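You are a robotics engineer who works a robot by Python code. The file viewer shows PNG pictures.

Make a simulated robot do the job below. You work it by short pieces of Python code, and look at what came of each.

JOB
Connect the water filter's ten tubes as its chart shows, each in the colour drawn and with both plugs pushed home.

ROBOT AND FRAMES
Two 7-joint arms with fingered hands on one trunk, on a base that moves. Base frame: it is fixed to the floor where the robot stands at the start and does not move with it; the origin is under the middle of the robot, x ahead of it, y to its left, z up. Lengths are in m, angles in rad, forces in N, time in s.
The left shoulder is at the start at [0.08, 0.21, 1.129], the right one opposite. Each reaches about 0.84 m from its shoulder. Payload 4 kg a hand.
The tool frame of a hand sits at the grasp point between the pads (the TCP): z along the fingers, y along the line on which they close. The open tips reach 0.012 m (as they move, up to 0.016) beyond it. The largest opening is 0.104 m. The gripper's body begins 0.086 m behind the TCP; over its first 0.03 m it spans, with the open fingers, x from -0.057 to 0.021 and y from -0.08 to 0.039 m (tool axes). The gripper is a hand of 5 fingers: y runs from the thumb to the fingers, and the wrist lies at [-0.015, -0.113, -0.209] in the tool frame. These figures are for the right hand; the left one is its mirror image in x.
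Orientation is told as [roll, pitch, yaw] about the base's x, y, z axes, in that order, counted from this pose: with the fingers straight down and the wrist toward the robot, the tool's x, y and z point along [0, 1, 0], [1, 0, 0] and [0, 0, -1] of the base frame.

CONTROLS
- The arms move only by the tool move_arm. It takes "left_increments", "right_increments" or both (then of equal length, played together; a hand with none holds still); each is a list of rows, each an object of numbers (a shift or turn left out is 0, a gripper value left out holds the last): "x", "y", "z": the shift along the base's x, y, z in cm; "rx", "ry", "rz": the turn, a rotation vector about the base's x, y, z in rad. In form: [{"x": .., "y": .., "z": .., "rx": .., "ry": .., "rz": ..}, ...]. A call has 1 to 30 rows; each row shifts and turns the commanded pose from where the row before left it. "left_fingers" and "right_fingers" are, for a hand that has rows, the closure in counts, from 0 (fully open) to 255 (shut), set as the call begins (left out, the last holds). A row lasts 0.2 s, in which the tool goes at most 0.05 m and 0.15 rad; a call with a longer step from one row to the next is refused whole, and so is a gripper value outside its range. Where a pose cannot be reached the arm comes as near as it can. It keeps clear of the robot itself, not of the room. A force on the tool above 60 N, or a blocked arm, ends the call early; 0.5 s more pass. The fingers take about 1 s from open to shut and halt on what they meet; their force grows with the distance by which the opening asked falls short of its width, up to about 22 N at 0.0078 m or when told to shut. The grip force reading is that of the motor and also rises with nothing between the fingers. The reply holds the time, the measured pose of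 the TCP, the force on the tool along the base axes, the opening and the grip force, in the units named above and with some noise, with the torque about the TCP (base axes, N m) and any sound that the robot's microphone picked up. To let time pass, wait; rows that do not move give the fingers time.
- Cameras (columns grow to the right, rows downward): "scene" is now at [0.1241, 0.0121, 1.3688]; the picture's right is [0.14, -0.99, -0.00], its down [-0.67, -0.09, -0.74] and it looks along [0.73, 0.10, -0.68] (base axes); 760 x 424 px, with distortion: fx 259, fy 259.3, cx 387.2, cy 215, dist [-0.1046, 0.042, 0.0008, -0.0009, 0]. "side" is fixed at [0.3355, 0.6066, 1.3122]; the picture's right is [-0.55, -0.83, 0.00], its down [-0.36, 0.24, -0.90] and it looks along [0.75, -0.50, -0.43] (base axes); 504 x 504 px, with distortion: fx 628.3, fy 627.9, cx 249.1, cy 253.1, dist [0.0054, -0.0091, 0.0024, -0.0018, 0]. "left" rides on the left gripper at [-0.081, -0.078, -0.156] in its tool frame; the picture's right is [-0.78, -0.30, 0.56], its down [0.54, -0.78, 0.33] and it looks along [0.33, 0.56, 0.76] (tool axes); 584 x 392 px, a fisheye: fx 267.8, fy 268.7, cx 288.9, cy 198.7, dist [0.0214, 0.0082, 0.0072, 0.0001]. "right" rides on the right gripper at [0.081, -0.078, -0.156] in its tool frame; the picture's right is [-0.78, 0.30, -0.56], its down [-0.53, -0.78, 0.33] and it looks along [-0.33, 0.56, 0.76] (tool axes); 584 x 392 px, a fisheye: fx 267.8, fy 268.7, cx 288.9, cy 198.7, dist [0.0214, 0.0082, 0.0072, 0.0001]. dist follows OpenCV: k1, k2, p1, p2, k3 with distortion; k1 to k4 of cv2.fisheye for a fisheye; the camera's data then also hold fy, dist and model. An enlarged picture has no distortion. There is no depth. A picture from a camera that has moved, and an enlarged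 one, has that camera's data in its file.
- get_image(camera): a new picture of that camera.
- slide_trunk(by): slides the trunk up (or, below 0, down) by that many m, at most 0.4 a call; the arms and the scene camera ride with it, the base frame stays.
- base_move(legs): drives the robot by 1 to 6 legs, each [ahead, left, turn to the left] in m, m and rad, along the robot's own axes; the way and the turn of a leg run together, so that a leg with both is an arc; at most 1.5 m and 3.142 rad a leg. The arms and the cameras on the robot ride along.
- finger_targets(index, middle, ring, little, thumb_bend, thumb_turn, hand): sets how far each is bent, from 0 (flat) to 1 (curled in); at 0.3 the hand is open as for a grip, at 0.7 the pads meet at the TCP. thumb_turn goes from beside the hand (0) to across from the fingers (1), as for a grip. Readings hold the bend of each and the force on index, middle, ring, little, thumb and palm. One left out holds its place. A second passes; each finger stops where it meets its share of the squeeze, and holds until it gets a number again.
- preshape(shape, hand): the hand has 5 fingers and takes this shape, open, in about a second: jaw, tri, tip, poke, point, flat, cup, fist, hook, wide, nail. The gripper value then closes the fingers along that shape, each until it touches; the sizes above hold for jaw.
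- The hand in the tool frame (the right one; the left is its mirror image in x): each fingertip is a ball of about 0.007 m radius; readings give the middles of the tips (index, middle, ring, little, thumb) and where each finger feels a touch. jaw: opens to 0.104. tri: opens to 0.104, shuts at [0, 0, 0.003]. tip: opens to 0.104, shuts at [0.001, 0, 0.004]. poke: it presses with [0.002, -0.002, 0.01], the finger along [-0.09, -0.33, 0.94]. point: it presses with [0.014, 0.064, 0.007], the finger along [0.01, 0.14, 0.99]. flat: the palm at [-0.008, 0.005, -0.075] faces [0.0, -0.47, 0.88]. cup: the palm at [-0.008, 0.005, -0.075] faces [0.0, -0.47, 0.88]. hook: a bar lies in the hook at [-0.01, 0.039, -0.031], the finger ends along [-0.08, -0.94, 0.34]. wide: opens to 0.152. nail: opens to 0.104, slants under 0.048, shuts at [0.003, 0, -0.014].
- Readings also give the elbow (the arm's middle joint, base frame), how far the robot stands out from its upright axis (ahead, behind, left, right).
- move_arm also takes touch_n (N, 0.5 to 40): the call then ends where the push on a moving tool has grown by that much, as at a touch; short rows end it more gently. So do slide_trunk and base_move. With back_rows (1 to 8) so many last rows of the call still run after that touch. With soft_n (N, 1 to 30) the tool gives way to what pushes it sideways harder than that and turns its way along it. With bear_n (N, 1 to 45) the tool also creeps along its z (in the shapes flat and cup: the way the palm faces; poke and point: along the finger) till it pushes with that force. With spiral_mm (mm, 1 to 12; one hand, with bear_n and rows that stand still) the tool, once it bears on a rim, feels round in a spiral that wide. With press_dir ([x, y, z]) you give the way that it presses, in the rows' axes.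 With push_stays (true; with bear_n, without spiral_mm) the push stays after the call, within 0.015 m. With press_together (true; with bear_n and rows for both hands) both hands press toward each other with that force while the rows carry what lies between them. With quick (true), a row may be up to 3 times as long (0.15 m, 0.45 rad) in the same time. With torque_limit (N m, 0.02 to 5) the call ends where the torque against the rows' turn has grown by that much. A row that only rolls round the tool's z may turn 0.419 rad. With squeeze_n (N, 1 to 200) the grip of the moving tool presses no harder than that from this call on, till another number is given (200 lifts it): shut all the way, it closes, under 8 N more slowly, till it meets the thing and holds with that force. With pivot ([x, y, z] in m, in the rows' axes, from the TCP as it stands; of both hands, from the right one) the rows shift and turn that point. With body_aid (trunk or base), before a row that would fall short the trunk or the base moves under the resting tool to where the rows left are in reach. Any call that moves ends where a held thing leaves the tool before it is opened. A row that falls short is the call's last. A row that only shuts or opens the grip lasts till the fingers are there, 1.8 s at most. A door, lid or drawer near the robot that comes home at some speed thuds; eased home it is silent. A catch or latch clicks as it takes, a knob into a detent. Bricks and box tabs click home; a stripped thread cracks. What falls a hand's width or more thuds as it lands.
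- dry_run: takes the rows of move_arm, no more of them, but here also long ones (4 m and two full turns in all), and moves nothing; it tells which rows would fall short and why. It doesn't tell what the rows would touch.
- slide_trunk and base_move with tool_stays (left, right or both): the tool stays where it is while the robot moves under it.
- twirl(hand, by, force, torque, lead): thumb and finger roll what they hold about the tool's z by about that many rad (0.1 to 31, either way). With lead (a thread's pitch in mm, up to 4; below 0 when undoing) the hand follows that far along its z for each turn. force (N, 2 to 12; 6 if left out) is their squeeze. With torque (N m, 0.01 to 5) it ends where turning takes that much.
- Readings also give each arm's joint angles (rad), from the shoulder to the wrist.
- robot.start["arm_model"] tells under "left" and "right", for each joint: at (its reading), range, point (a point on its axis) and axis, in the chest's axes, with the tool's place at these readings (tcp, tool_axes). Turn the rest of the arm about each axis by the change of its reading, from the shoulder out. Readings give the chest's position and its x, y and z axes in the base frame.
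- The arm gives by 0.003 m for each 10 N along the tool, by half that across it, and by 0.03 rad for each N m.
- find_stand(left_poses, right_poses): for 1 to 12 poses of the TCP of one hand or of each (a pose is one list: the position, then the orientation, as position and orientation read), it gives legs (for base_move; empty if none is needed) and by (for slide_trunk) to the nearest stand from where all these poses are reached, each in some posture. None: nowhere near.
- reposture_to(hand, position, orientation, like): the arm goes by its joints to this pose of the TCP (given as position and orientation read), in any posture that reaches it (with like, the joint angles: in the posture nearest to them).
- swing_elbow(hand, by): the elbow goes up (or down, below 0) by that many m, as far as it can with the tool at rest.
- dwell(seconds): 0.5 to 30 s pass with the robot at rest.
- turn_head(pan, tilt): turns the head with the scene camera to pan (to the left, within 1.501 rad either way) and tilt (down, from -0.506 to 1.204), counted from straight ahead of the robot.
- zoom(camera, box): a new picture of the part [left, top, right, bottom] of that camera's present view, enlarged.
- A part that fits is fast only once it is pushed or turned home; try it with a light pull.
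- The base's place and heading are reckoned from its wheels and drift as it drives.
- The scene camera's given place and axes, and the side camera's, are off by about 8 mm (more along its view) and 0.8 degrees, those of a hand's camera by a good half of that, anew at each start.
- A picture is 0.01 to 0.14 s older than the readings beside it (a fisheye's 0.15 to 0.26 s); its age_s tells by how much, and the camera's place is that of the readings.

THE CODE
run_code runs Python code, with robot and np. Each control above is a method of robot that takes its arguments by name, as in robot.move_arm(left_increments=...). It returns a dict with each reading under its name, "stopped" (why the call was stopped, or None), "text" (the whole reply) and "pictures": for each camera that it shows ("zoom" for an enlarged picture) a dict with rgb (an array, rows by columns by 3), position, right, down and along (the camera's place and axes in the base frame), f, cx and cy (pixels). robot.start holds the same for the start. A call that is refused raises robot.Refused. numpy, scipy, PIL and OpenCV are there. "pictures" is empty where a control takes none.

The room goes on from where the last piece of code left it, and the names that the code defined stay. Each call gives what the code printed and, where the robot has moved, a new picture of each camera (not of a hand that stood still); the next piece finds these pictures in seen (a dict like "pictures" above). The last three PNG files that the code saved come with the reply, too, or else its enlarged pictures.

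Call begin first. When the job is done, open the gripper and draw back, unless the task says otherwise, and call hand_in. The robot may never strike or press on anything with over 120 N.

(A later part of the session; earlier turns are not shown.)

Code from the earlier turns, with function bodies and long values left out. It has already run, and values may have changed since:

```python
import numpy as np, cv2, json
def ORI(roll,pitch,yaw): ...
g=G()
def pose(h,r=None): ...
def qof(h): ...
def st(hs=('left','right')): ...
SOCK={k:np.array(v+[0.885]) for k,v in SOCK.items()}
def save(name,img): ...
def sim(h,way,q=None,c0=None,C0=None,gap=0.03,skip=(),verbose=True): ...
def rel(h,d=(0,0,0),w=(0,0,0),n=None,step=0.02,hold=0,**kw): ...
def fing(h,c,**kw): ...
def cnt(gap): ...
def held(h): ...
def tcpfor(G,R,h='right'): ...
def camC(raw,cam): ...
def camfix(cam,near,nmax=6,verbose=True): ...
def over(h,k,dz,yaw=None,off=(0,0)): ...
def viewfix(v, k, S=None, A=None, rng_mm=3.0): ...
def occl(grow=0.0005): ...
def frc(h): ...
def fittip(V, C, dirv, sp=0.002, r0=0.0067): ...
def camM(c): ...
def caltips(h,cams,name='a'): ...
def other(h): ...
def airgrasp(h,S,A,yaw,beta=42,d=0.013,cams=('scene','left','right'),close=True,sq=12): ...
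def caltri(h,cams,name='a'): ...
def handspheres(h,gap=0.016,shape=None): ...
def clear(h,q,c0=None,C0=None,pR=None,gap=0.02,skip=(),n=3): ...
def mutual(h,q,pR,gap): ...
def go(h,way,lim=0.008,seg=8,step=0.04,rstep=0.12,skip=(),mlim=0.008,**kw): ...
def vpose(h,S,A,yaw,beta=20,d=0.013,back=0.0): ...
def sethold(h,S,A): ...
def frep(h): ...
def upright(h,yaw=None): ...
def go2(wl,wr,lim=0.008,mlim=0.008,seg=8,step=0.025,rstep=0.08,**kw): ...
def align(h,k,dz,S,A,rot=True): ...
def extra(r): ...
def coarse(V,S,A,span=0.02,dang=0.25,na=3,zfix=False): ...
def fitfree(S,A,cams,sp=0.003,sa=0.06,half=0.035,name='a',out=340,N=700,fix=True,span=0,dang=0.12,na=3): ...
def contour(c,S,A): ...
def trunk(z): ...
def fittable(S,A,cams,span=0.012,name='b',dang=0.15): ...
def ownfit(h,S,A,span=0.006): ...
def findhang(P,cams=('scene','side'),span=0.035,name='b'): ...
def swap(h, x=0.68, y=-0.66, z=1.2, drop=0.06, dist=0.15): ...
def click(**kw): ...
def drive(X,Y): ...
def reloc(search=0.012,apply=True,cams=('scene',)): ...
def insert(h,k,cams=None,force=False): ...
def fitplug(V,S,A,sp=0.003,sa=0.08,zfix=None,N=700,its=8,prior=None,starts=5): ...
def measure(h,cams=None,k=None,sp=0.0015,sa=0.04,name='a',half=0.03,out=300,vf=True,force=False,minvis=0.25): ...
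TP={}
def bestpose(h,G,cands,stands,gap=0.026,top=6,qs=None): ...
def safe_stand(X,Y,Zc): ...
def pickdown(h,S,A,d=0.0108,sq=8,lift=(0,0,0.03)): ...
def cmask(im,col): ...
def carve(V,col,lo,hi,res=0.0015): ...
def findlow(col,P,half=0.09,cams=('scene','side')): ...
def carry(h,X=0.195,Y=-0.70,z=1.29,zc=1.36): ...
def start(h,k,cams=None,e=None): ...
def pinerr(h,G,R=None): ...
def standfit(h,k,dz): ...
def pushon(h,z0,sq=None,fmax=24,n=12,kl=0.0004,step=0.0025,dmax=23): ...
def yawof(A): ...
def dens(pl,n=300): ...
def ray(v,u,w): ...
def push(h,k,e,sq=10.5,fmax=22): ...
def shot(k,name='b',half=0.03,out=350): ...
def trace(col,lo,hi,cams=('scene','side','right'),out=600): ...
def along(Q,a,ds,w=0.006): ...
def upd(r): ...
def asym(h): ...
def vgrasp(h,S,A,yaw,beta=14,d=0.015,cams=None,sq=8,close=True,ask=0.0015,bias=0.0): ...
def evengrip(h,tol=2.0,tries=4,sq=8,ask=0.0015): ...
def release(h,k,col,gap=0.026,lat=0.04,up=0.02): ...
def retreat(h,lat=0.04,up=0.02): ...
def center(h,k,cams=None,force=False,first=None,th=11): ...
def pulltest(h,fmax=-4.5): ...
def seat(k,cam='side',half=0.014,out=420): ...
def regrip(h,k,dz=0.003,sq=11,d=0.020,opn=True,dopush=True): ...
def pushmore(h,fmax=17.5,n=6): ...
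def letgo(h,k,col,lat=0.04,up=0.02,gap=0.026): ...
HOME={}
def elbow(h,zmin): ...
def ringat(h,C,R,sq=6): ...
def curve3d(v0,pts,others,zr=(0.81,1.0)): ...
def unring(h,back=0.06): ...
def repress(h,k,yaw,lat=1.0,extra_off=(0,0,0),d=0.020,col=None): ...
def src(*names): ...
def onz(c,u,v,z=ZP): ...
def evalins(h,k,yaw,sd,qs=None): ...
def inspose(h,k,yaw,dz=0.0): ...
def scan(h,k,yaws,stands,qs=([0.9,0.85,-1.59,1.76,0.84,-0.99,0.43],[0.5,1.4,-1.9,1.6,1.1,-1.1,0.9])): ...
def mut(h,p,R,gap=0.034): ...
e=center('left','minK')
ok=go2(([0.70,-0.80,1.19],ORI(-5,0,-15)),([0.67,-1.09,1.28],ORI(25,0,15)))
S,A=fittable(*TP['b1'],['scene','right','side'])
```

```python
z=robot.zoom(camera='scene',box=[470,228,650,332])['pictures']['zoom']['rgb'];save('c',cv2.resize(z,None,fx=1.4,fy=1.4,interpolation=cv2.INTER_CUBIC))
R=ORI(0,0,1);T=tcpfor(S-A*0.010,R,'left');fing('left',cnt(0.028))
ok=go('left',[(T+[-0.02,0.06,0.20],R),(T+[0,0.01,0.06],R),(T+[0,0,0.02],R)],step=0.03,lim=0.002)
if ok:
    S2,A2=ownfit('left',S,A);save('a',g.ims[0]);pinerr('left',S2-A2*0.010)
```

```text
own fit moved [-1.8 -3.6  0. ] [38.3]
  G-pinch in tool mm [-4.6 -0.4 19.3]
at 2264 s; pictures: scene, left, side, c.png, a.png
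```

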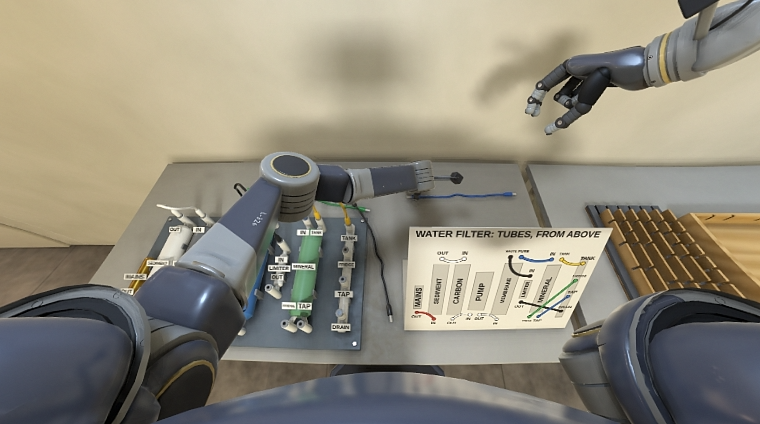

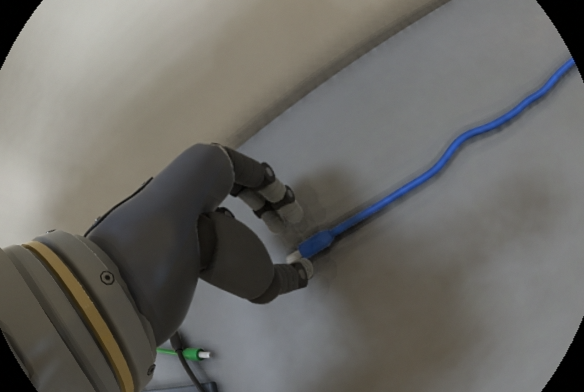

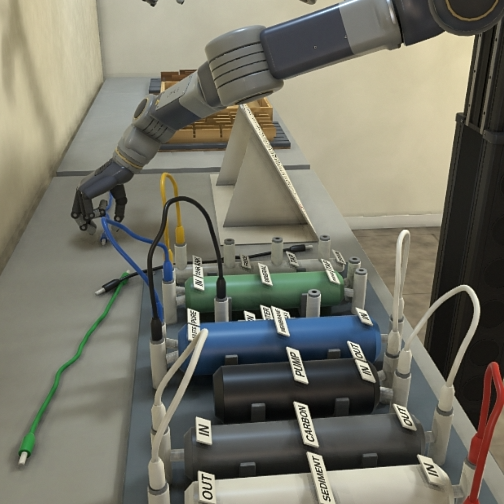

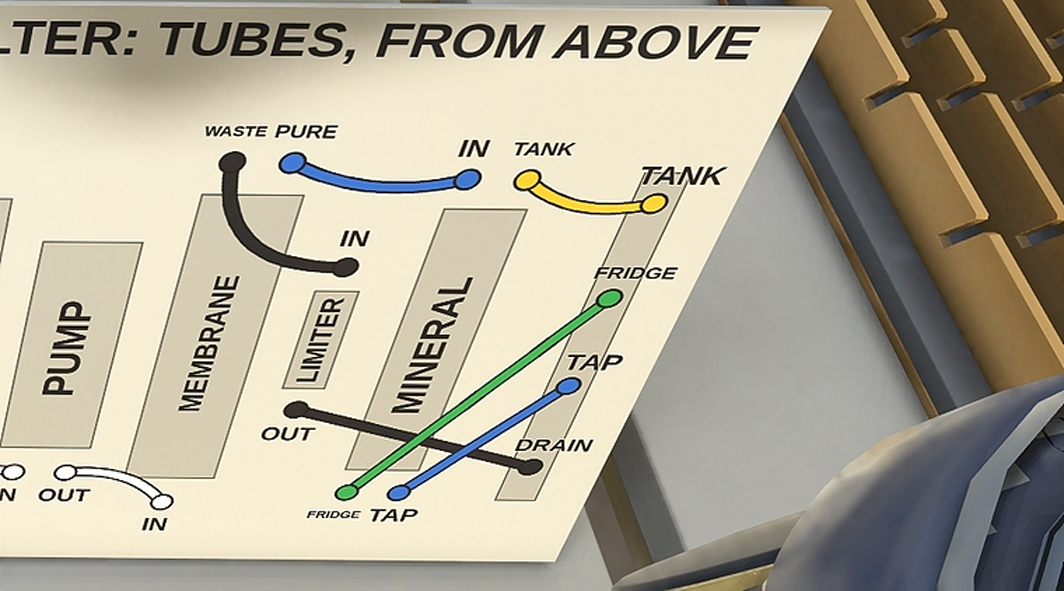

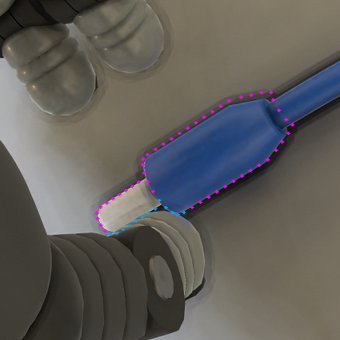

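```python
rel('left',[-0.0005,-0.004,0],n=1,hold=1)
S2,A2=ownfit('left',S2,A2,span=0.003)
ok=pickdown('left',S2,A2,d=0.0096);print(ok)
```

```text
own fit moved [2.5 0.9 0. ] [48.8]
own fit moved [0. 0. 0.] [48.9]
  G-pinch in tool mm [ 0.8  1.  19.6]
STOP stopped in row 6 (left hand): the force on the tool changed by as much as was asked; the commanded pose now lies on the row's line, as far along as the tool got
  touch [ 0.8455 -1.1524  0.8113] [0.0, 0.0, 0.1, 0.0, 0.2, 0.0]
  pinch z 0.8082
  gap 0.0096 grip 8.2 [2.7, 3.1, 5.7] [[-0.0092, 0.0106, 0.0041], [0.0089, 0.0101, 0.0043], [-0.0012, -0.0132, 0.0025]] [0.67, 0.68, 0.96, 0.97, 0.65, 1.0]
  gap 0.0092 grip 7.9 [3.6, 3.7, 7.3] [[-0.0092, 0.0106, 0.0041], [0.0095, 0.0083, 0.0043], [-0.0012, -0.0132, 0.0025]] [0.67, 0.68, 1.0, 1.0, 0.65, 1.0]
True
at 2270 s; pictures: scene, left, side, a.png
```

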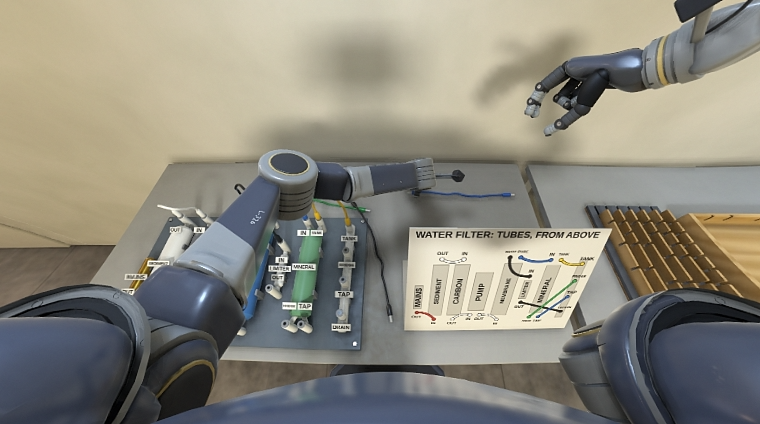

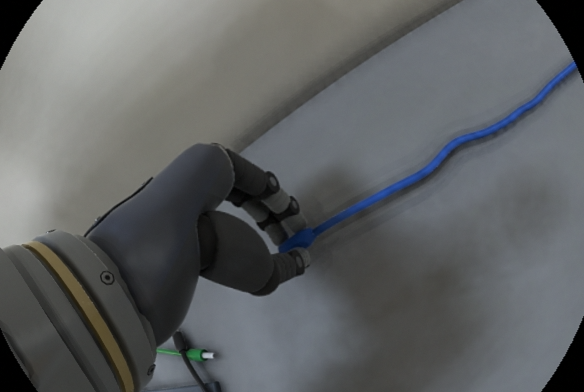

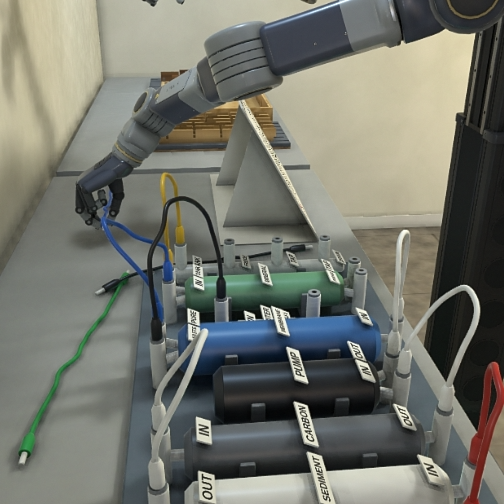

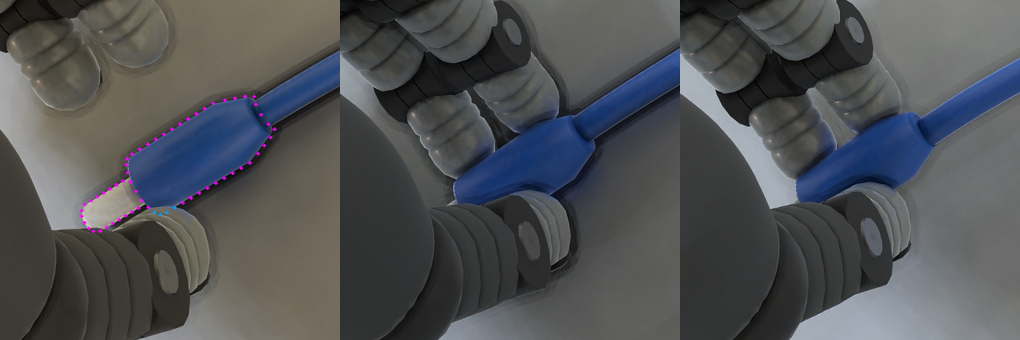

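```python
rel('left',[-0.01,0.01,0.10],n=5);trunk(1.42)
ok=go('left',[([0.82,-1.11,1.28],ORI(0,0,0)),([0.74,-1.04,1.42],ORI(0,0,0))],step=0.025);frep('left')
upd(robot.dwell(seconds=1.5));st('left')
pl0=pose('left')[0]
P0=findlow('blue',pl0+[0,-0.085,-0.29],half=0.06,cams=('scene','side','right'));print(P0-pl0)
if ok and P0[2]>1.09 and safe_stand(0.04,-0.88,1.42):
    drive(0.04,-0.88);frep('left');reloc(0.02)
    st('left');print(P0+pose('left')[0]-pl0)
```

```text
gap 0.0091 grip 8.0 [3.3, 4.3, 7.5] [[-0.0086, 0.0093, 0.0038], [0.0095, 0.0083, 0.0043], [-0.0004, -0.0134, 0.0027]] [0.67, 0.69, 1.0, 1.0, 0.65, 1.0]
L [ 0.7421 -1.0399  1.4208] [ 0.3 -0.1  0. ] F [ 0.1 -0.  -0.1] gap 0.0091 grip 7.8 q [ 0.31  1.95 -1.19  1.51  1.31 -1.74  1.16] elb [ 0.58 -0.75  1.52]
plug body near [ 0.7451 -1.126   1.1354] 567
[ 0.003  -0.0861 -0.2974]
robot [ 0.0412 -0.8862  0.    ] -0.51
  gap 0.0091 grip 7.8 [3.1, 4.3, 7.5] [[-0.0086, 0.0093, 0.0038], [0.0095, 0.0083, 0.0043], [-0.0004, -0.0134, 0.0027]] [0.68, 0.69, 1.0, 1.0, 0.65, 1.0]
reloc n 6 shift mm [-1.5  0.5] deg 0.02 res 0.18
L [ 0.5445 -0.8653  1.4206] [ 0.3 -0.2 -0.4] F [0.5 0.6 0. ] gap 0.0091 grip 7.8 q [ 0.31  1.95 -1.19  1.51  1.31 -1.74  1.16] elb [ 0.39 -0.57  1.53]
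[ 0.5475 -0.9514  1.1232]
at 2285 s; pictures: scene, right, left, side, 5642_zoom.png, 5644_zoom.png, 5647_zoom.png
```

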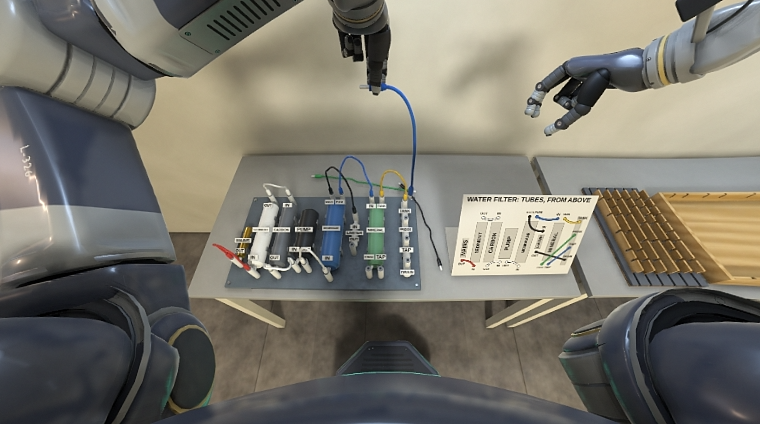

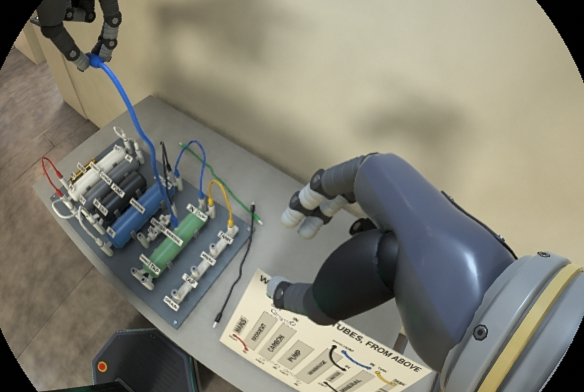

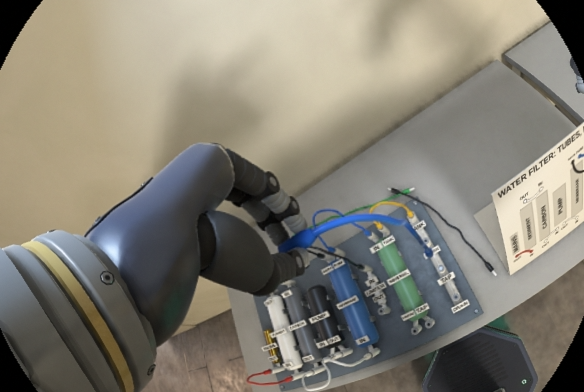

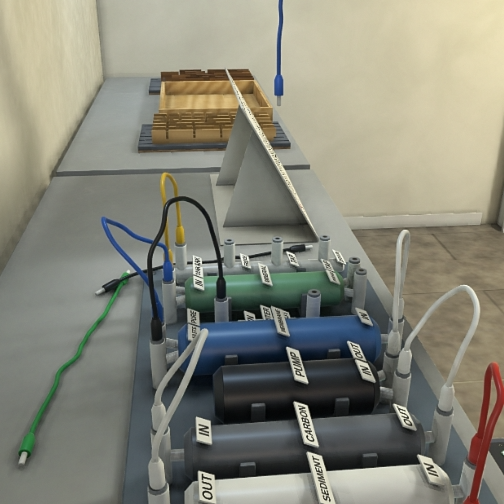

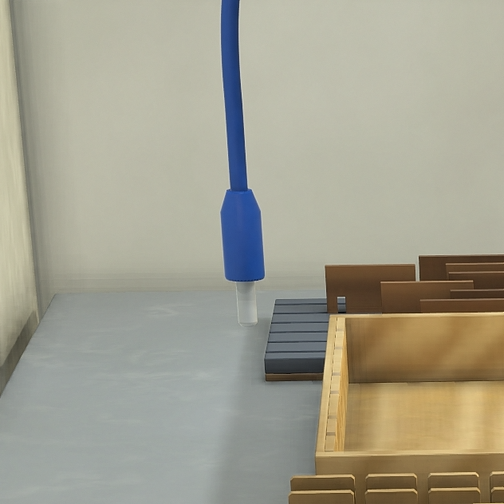

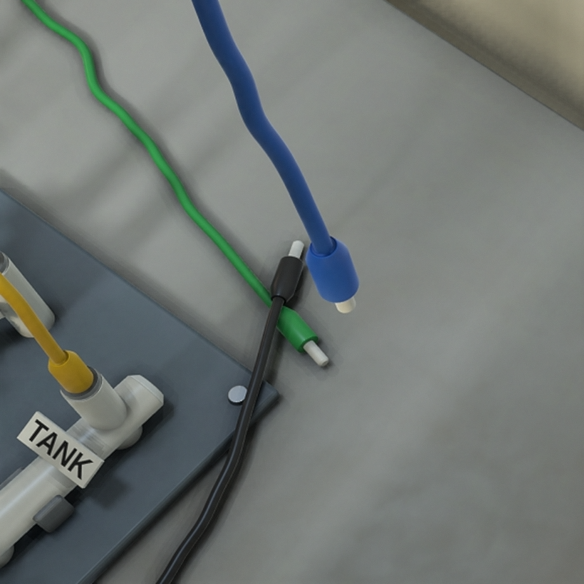

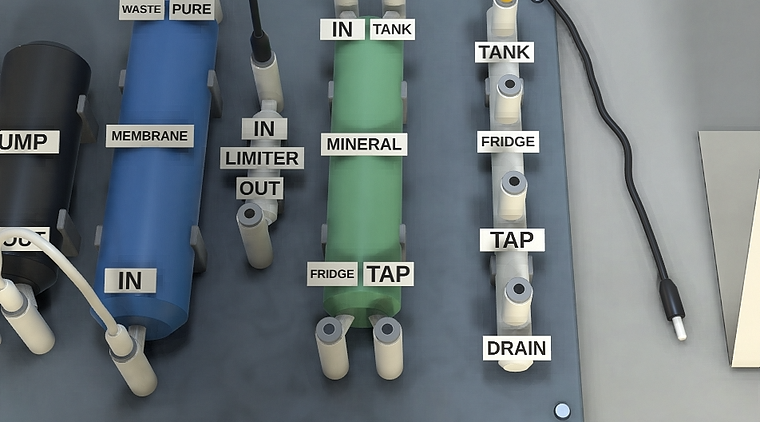

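```python
trunk(1.35);ok=go('left',([0.535,-0.835,1.32],ORI(0,0,0)),step=0.015);frep('left')
if ok: ok=go('right',([0.52,-1.03,1.16],ORI(16,0,20)),step=0.03)
upd(robot.dwell(seconds=1.5))
S,A=findhang([0.538,-0.92,1.022],span=0.02)
if ok and min(g.sc)>20: ok=vgrasp('right',S,A,20,beta=16,d=0.016);print(ok);frep('left')
else: ok=False
if ok:
    rel('left',[0.0,0.015,-0.035],n=4);trunk(1.31)
    ok=go2(([0.515,-0.825,1.165],ORI(0,0,8)),over('right','TAP',0.025,20),step=0.012,lim=0.004)
    frep('left');frep('right');print(ok)
    if ok: ok=go('left',([0.515,-0.825,1.145],None))
```

```text
gap 0.0091 grip 8.2 [3.4, 4.2, 7.5] [[-0.0086, 0.0093, 0.0038], [0.0095, 0.0083, 0.0043], [-0.0004, -0.0134, 0.0027]] [0.68, 0.69, 1.0, 1.0, 0.65, 1.0]
free [ 0.5381 -0.9214  1.022 ] moved [ 0.1 -1.4 -0. ] axis [-0.005 -0.01  -1.   ] [43.6, 53.3] t 2291.1
free [ 0.5381 -0.9216  1.0215] moved [ 0.  -0.2 -0.5] axis [ 0.003  0.002 -1.   ] [43.5, 7.5, 51.3] t 2292.9
free [ 0.5375 -0.9207  1.022 ] moved [-0.6  0.9  0.5] axis [-0.002 -0.002 -1.   ] [29.9, 22.1, 51.8] t 2294.4
  G-pinch in tool mm [-0.5 -1.1 -0.2]
  gap 0.0038 grip 8.2 [4.7, 3.4, 7.6] [[0.009, 0.0069, 0.0032], [-0.009, 0.01, 0.0043], [0.0007, -0.0112, 0.0031]] [0.69, 0.68, 1.0, 1.0, 0.67, 1.0]
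  asym -0.5
right tilt [-4.2  1.9] inhand [-4.9 -2.  19.7] [-0.22 -0.06  0.97] {'scene': 31.8, 'right': 6.5, 'left': 4.2, 'side': 45.5} [ 0.5374 -0.9202  1.0059] 
True
  gap 0.0084 grip 8.1 [3.5, 4.1, 7.5] [[-0.0086, 0.0093, 0.0038], [0.0095, 0.0083, 0.0043], [-0.0004, -0.0134, 0.0027]] [0.68, 0.68, 1.0, 1.0, 0.65, 1.0]
  gap 0.0078 grip 7.9 [3.7, 3.5, 7.0] [[-0.0086, 0.0093, 0.0038], [0.0095, 0.0083, 0.0043], [-0.0014, -0.012, 0.0032]] [0.67, 0.69, 1.0, 1.0, 0.66, 1.0]
  gap 0.0033 grip 8.1 [5.0, 3.4, 7.4] [[0.009, 0.0069, 0.0032], [-0.0084, 0.0088, 0.0036], [0.0007, -0.0112, 0.0031]] [0.69, 0.68, 1.0, 1.0, 0.68, 1.0]
True
at 2302 s; pictures: scene, right, left, side, b.png, a.png
```

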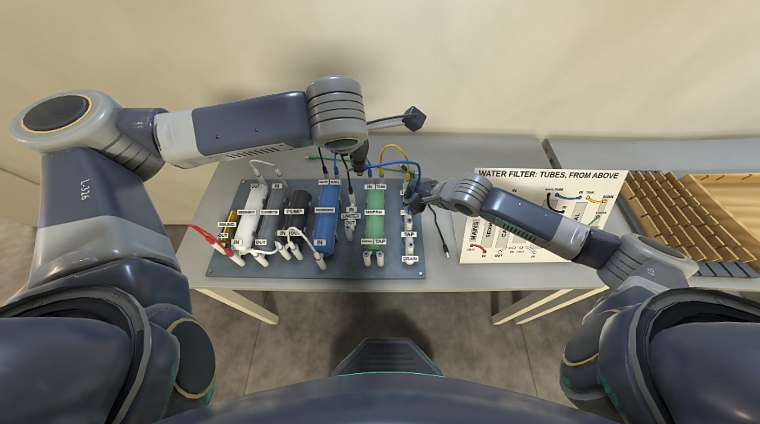

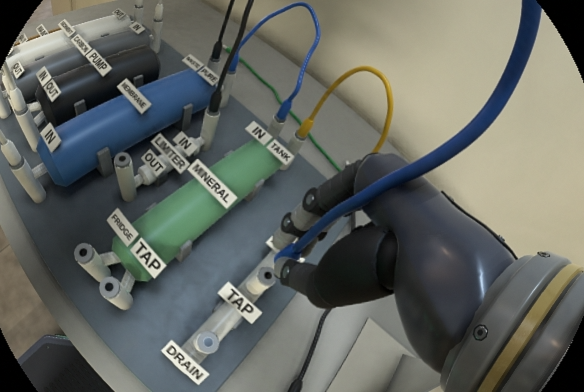

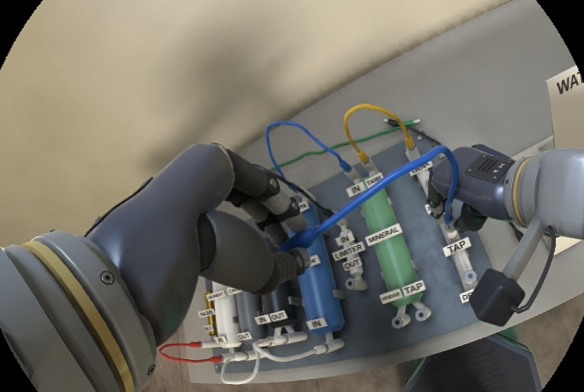

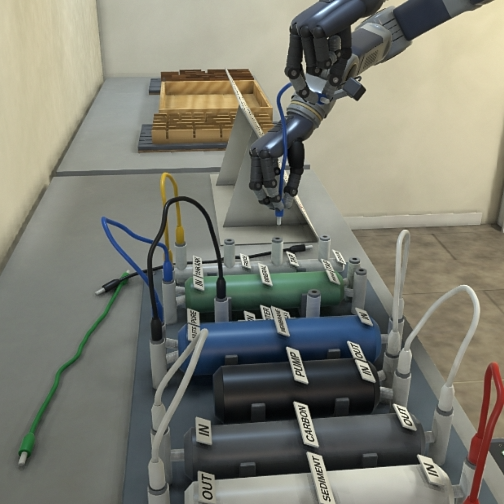

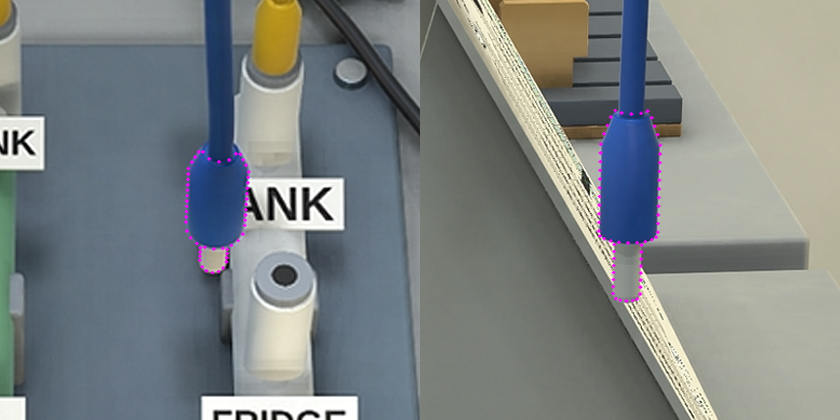

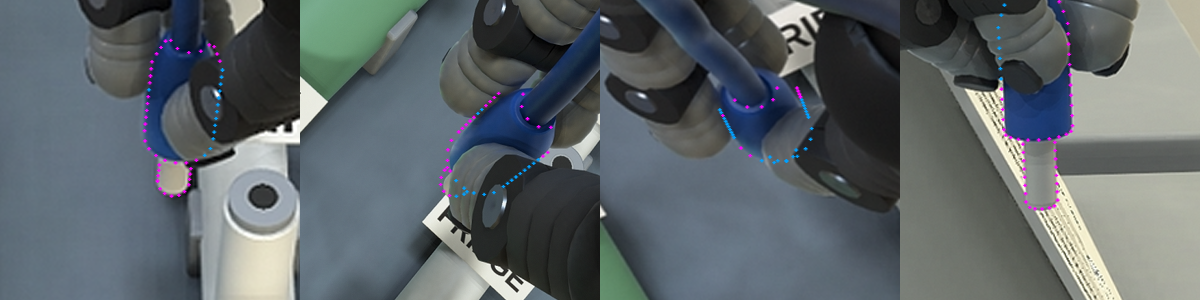

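```python
measure('right',k='TAP',sp=0.003,sa=0.08,name='c')
ok=insert('right','TAP');print(ok)
if ok: pushmore('right',fmax=16.5,n=3)
shot('TAP');frep('left');print(clear('right',qof('right'),skip=('TAP',),n=4))
```

```text
right tilt [0.7 1.7] inhand [-2.  -1.8 17.3] [-0.2  -0.04  0.98] {'scene': 17.9, 'right': 13.3, 'side': 45.9} ('tip-hole mm', array([-1.3,  2.7, 26. ]))  sc[ 0.1 -0. ] ri[-0.1  0.1] siNone
right tilt [-0.7 -0.9] inhand [-2.5 -1.3 19.3] [-0.21 -0.05  0.98] {'scene': 20.0, 'right': 15.2, 'left': 2.5, 'side': 40.8} ('tip-hole mm', array([0.4, 0.8, 8. ]))  sc[-0.   0.3] ri[-0.8  0.7] leNone si[0.1 0.1]
right tilt [0.6 0.3] inhand [-2.1 -2.1 18.4] [-0.21 -0.04  0.98] {'scene': 19.2, 'right': 13.0, 'left': 3.2, 'side': 36.6} ('tip-hole mm', array([ 0.1, -0.5,  4.2]))  sc[-0.   0.1] ri[-0.9  0.7] le[-0.4 -0.1] si[0.1 0.2]
  in 4.8 [-0.5 -0.   4.8]
  gap 0.0027 grip 10.5 [4.3, 7.9, 9.5] [[0.0085, 0.003, 0.0026], [-0.0095, 0.0097, 0.0037], [0.0008, -0.0087, 0.0035]] [0.71, 0.67, 1.0, 1.0, 0.68, 1.0]
  >> heard: snap
  push 8.1:4.6(0,-1) 10.1:5.9(0,-1) 10.5:10.0(0,-1) 11.7:13.4(-2,-2) 13.4:14.5(-2,-0) 15.4:14.4(-1,0) 19.1:15.3(-1,1) 23.5:11.6(-0,1) SNAP [-0.3  0.9 11.6]
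  gap 0.0039 grip 11.0 [5.7, 10.5, 10.5] [[0.008, 0.0023, 0.0035], [-0.0101, 0.0104, 0.0049], [-0.0005, -0.0087, 0.0019]] [0.71, 0.67, 1.0, 1.0, 0.68, 1.0]
True
  more -4.0:13.8 -5.5:16.5 -5.4:17.3
  gap 0.0038 grip 10.1 [6.2, 14.2, 12.4] [[0.0077, 0.0009, 0.0021], [-0.0101, 0.0104, 0.0049], [-0.0005, -0.0087, 0.0019]] [0.72, 0.67, 1.0, 1.0, 0.68, 1.0]
  gap 0.0088 grip 8.1 [3.6, 3.5, 7.2] [[-0.0088, 0.01, 0.0038], [0.0095, 0.0083, 0.0043], [-0.0006, -0.0125, 0.0033]] [0.67, 0.69, 1.0, 1.0, 0.65, 1.0]
[(0.011, 'tips', 'cart'), (0.025, 'hand', 'cart'), (0.041, 'hand', 'sock'), (0.042, 'tips', 'sock')]
at 2317 s; pictures: scene, right, side, c.png, a.png, b.png
```

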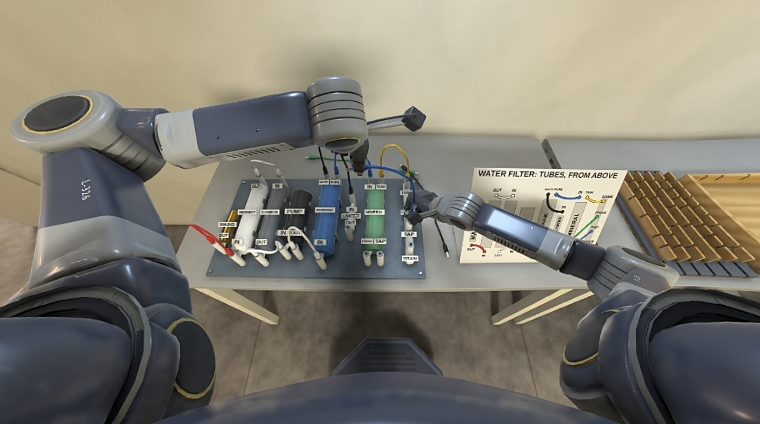

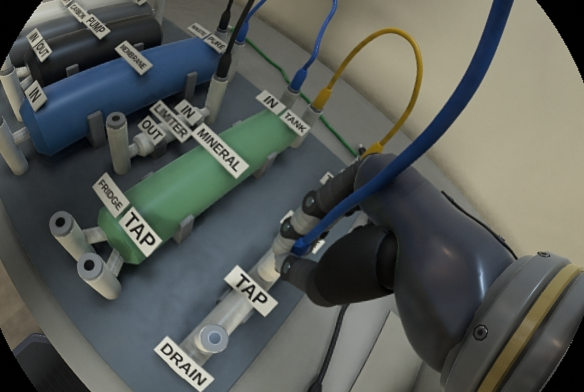

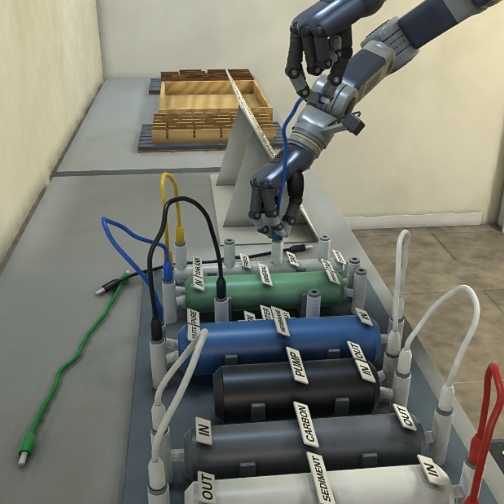

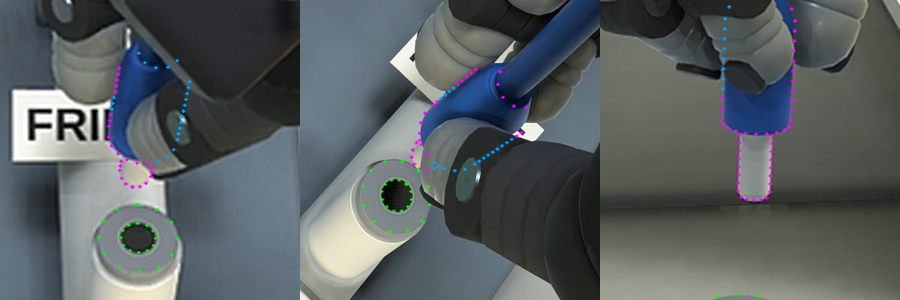

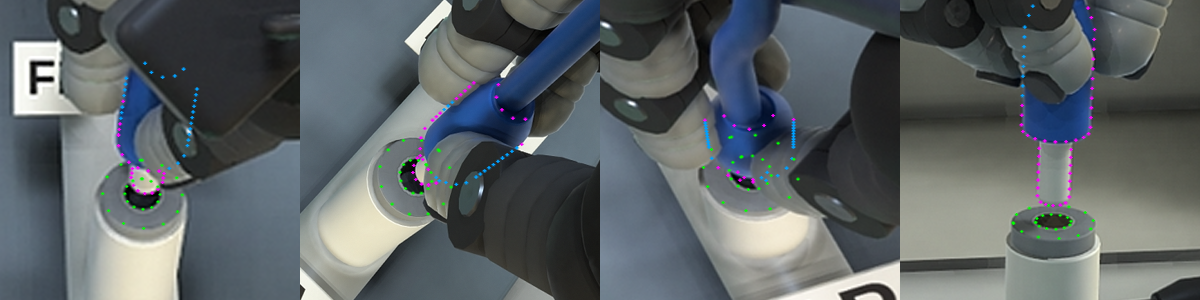

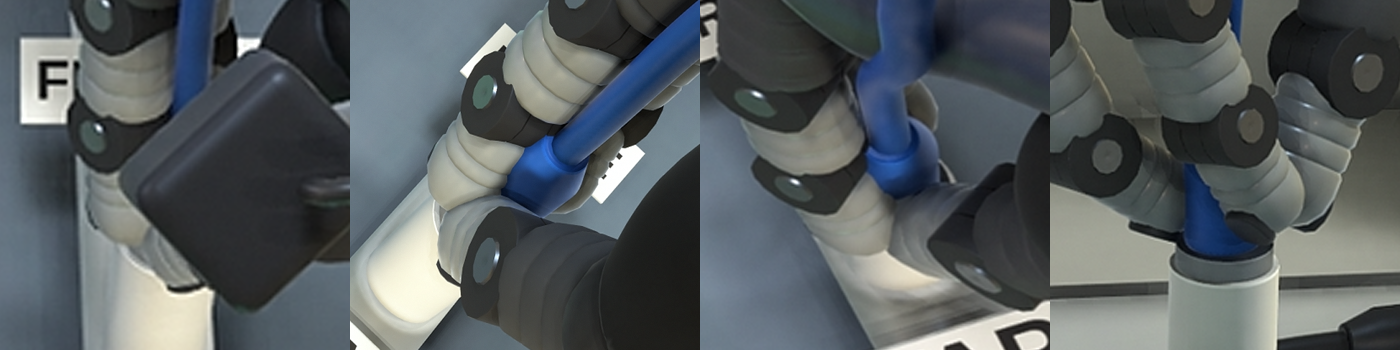

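```python
def reseat(h,k,col,lat=0.02,up=0.04,d=0.020):
    if frc(h)[2]>4: rel(h,[0,0,0.0005*frc(h)[2]],n=2,hold=1)
    fing(h,cnt(0.026));rel(h,[0,0,0.005],n=2)
    if not regrip(h,k,dz=0.001,sq=12,d=d,opn=False,dopush=False): return False
    rel(h,[0,0,-0.003],n=1,hold=1);pushmore(h,fmax=16.0,n=6)
    HOME[k]=1
    return letgo(h,k,col,lat=lat,up=up)
ok=reseat('right','TAP','blue');print(ok);frep('left')
if ok: ok=go('right',[(pose('right')[0]+[0,-0.03,0.07],None),([0.52,-1.02,1.11],ORI(40,0,10))],step=0.02,touch_n=4)
print(ok);frep('left')
Q=trace('blue',[0.47,-1.0,0.93],[0.58,-0.80,1.18],cams=('scene','side','left'))
pts=along(Q,SOCK['TAP'],[0.08,0.12,0.15,0.17,0.19,0.21,0.23])
```

```text
G-pinch in tool mm [  1.2   6.  -11.4]
  G-pinch in tool mm [0.2 0.1 0.7]
  gap 0.0049 grip 8.7 [2.6, 4.9, 5.9] [[0.009, 0.0051, 0.0041], [-0.0096, 0.0084, 0.0043], [-0.0005, -0.0127, 0.0031]] [0.7, 0.69, 1.0, 1.0, 0.66, 1.0]
  gap 0.003 grip 12.1 [5.8, 8.1, 10.6] [[0.0091, 0.0079, 0.0041], [-0.0091, 0.0077, 0.0039], [0.001, -0.0107, 0.0026]] [0.68, 0.7, 1.0, 1.0, 0.67, 1.0]
   [-0.4 -0.7  0.6]
  more 8.0:8.6 8.9:11.9 8.7:14.3 8.4:16.3
  gap 0.0039 grip 11.6 [9.7, 9.8, 14.6] [[0.0103, 0.0083, 0.0042], [-0.0082, 0.0062, 0.0032], [0.0004, -0.0114, 0.0028]] [0.7, 0.7, 1.0, 1.0, 0.67, 1.0]
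True
  gap 0.0072 grip 8.3 [3.5, 3.8, 7.0] [[-0.0097, 0.0102, 0.0033], [0.0092, 0.0098, 0.0034], [-0.0007, -0.0139, 0.0027]] [0.68, 0.68, 1.0, 1.0, 0.66, 1.0]
True
  gap 0.0082 grip 8.2 [3.6, 3.7, 7.1] [[-0.0097, 0.0102, 0.0033], [0.0093, 0.0088, 0.0041], [-0.0009, -0.0129, 0.0038]] [0.67, 0.68, 1.0, 1.0, 0.66, 1.0]
0.08 [ 0.537 -0.952  0.965] [0.001 0.    0.004] 13
0.15 [ 0.536 -0.951  1.039] [0.001 0.001 0.001] 6
0.17 [ 0.538 -0.946  1.055] [0.002 0.002 0.003] 26
0.19 [ 0.54  -0.937  1.075] [0.002 0.002 0.003] 36
0.21 [ 0.532 -0.922  1.093] [0.004 0.014 0.005] 73
0.23 [ 0.527 -0.907  1.111] [0.003 0.006 0.003] 121
at 2346 s; pictures: scene, right, side, a.png, c.png, b.png
```

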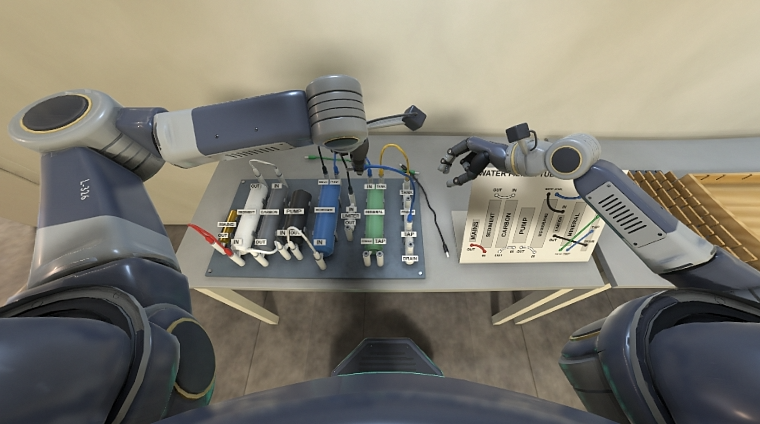

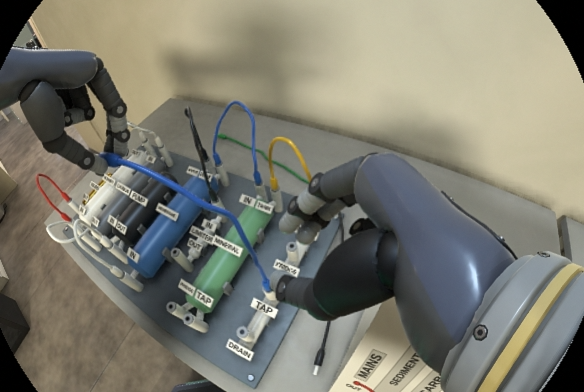

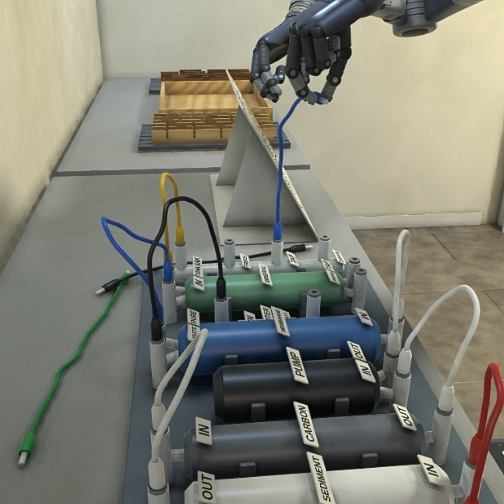

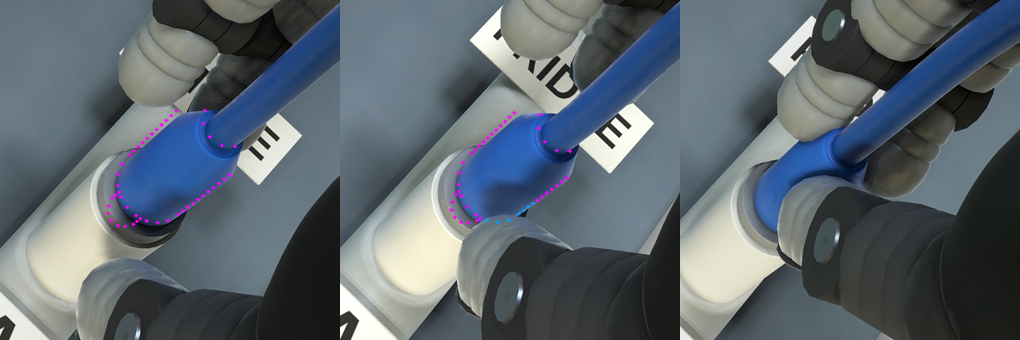

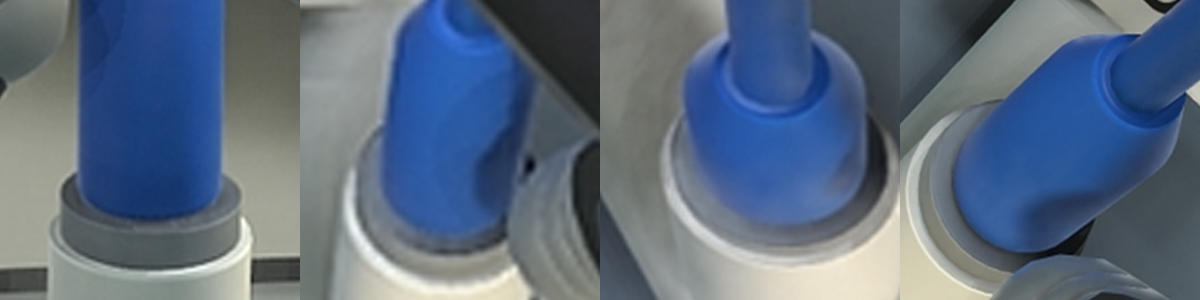

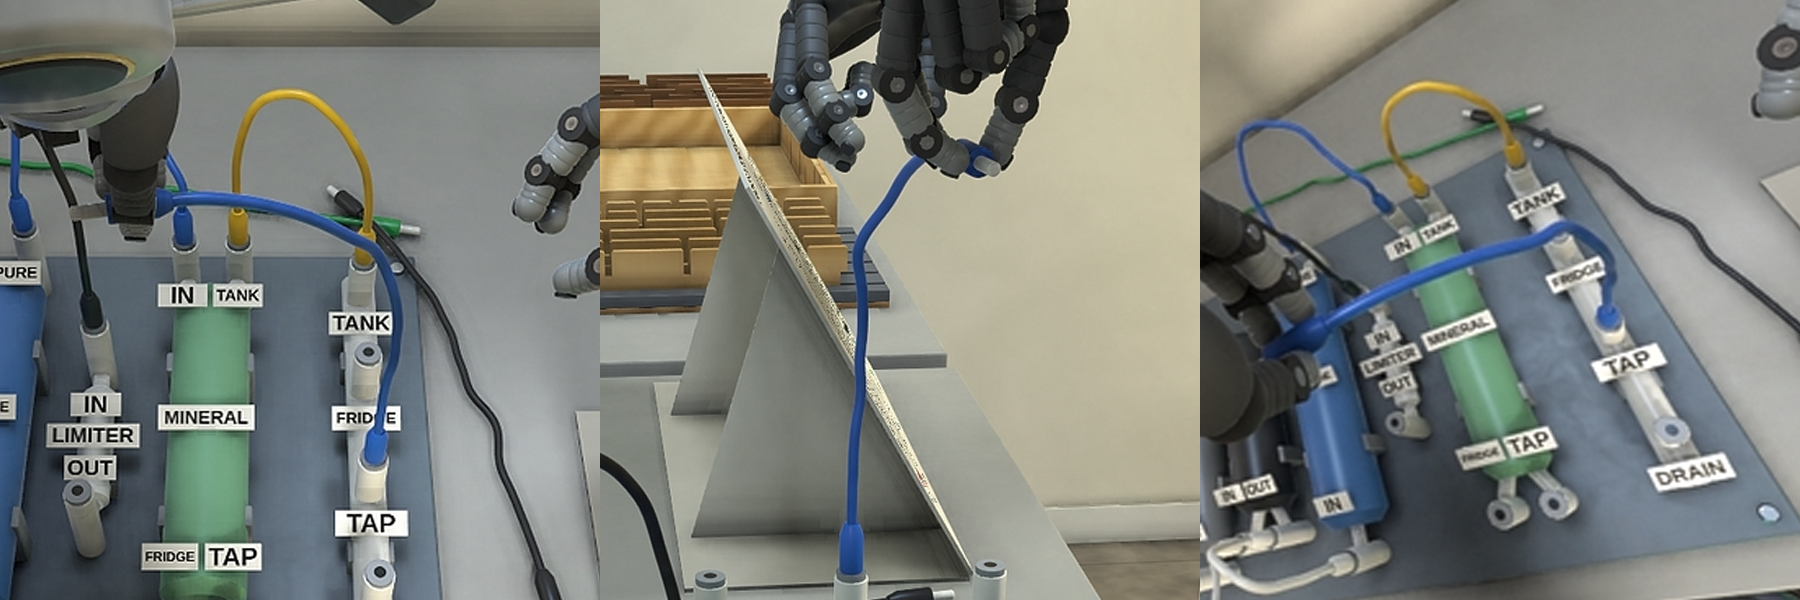

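```python
Cc=np.array([0.538,-0.944,1.06]);R=ORI(45,0,5)
sim('right',[(Cc-R[:,2]*0.04,R),(Cc+R[:,2]*0.02,R)])
ok=ringat('right',Cc,R);print(ok);frep('left')
```

```text
r [ 0.54  -0.972  1.088] ok [ 1.09  1.13 -1.56  1.83  1.33 -0.73  0.81] elb [ 0.22 -1.34  1.18] [('hand-chart', 0.046), ('tips-chart', 0.097), ('hand-fin', 0.104)]
r [ 0.537 -0.93   1.046] ok [ 1.    1.02 -1.64  1.8   1.09 -0.66  0.95] elb [ 0.24 -1.32  1.16] [('hand-chart', 0.052), ('hand-fin', 0.091), ('tips-plug', 0.115)]
  gap 0.0001 grip 3.4 [0.1, 0.0, 0.0] [[0.0097, 0.0014, 0.0035], [-0.008, 0.002, 0.0055], [0.0002, -0.007, 0.0043]] [0.71, 0.71, 0.95, 0.96, 0.7, 1.0]
True
  gap 0.0093 grip 8.6 [3.9, 3.3, 7.3] [[-0.0097, 0.0102, 0.0033], [0.0093, 0.0088, 0.0041], [-0.0009, -0.0129, 0.0038]] [0.67, 0.68, 1.0, 1.0, 0.65, 1.0]
at 2353 s; pictures: scene, right, side, a.png
```

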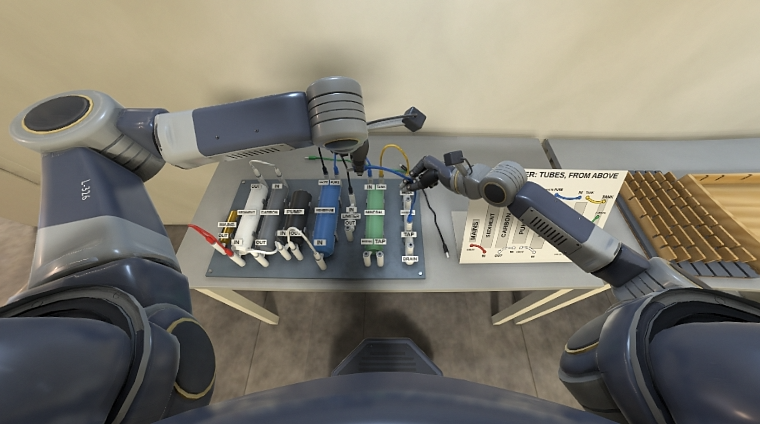

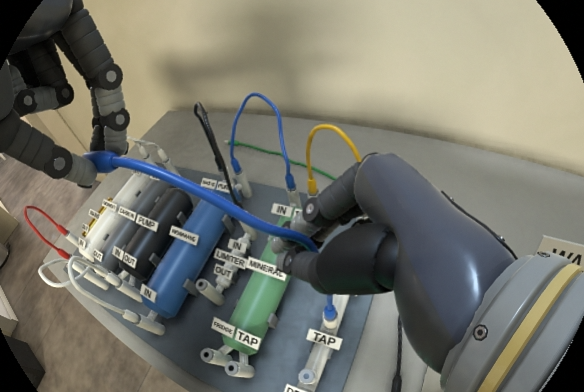

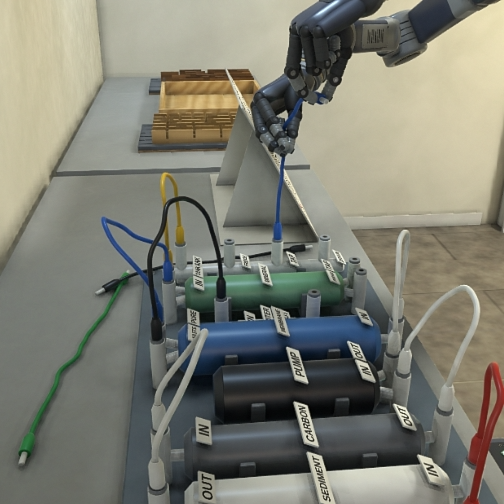

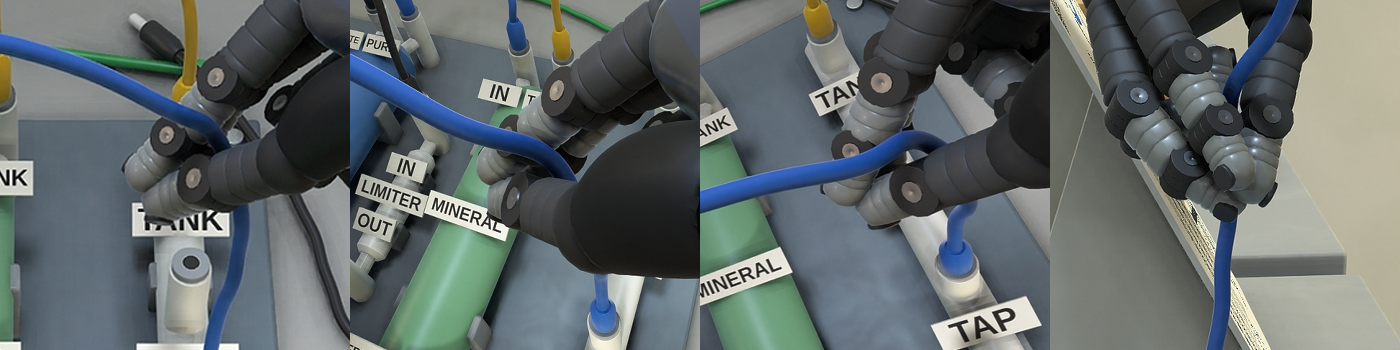

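```python
ok=go('left',([0.505,-0.805,1.085],ORI(-15,0,10)),step=0.01,touch_n=3);frep('left');frep('right')
fing('left',cnt(0.034));rel('left',[0,0.04,0.04],n=4)
ok=go('left',([0.49,-0.71,1.14],ORI(-14,0,-20)),step=0.02)
upd(robot.dwell(seconds=2));frep('right')
P=findlow('blue',np.array([0.51,-0.85,0.98]),half=0.06,cams=('scene','side','left'))
S,A=fitfree(P,np.array([0,0.3,-0.95])/np.hypot(0.3,0.95),['scene','side'],0.0012,0.07,name='b',fix=False,span=0.02,dang=0.4,na=5,out=420)
for yaw in (-15,-30):
    for b in (12,16): print(yaw,b,mut('left',*vpose('left',S,A,yaw,b,0.016)))
```

```text
gap 0.0093 grip 7.9 [3.6, 3.7, 7.3] [[-0.0097, 0.0102, 0.0033], [0.0093, 0.0088, 0.0041], [-0.0009, -0.0129, 0.0038]] [0.68, 0.69, 1.0, 1.0, 0.65, 1.0]
  gap 0.0001 grip 5.9 [0.0, 0.0, 0.0] [[0.0091, 0.0014, 0.0044], [-0.008, 0.0003, 0.005], [0.0006, -0.006, 0.0044]] [0.7, 0.71, 1.0, 1.0, 0.7, 1.0]
  gap 0.0001 grip 5.9 [0.0, 0.1, 0.0] [[0.0091, 0.0014, 0.0044], [-0.008, 0.0003, 0.005], [0.0006, -0.006, 0.0044]] [0.7, 0.71, 1.0, 1.0, 0.7, 1.0]
plug body near [ 0.4854 -0.8643  0.97  ] 728
free [ 0.4835 -0.8609  0.9575] moved [-1.9  3.4 -0.5] axis [-0.12   0.272 -0.955] [41.1, 43.2] t 2363.7
-15 12 (0.024, True, array([ 0.4 ,  1.36, -1.81,  1.74,  0.86, -1.25,  1.27]), [(0.081, 'tips', 'plug'), (0.086, 'tips', 'cart')])
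-15 16 (0.028, True, array([ 0.45,  1.33, -1.8 ,  1.75,  0.87, -1.19,  1.26]), [(0.081, 'tips', 'plug'), (0.086, 'tips', 'cart')])
-30 12 (0.019, True, array([ 0.45,  1.37, -1.8 ,  1.69,  1.04, -1.09,  0.9 ]), [(0.078, 'tips', 'plug'), (0.084, 'tips', 'cart')])
-30 16 (0.022, True, array([ 0.49,  1.36, -1.79,  1.68,  1.09, -1.04,  0.87]), [(0.078, 'tips', 'plug'), (0.084, 'tips', 'cart')])
at 2364 s; pictures: scene, left, side, b.png
```

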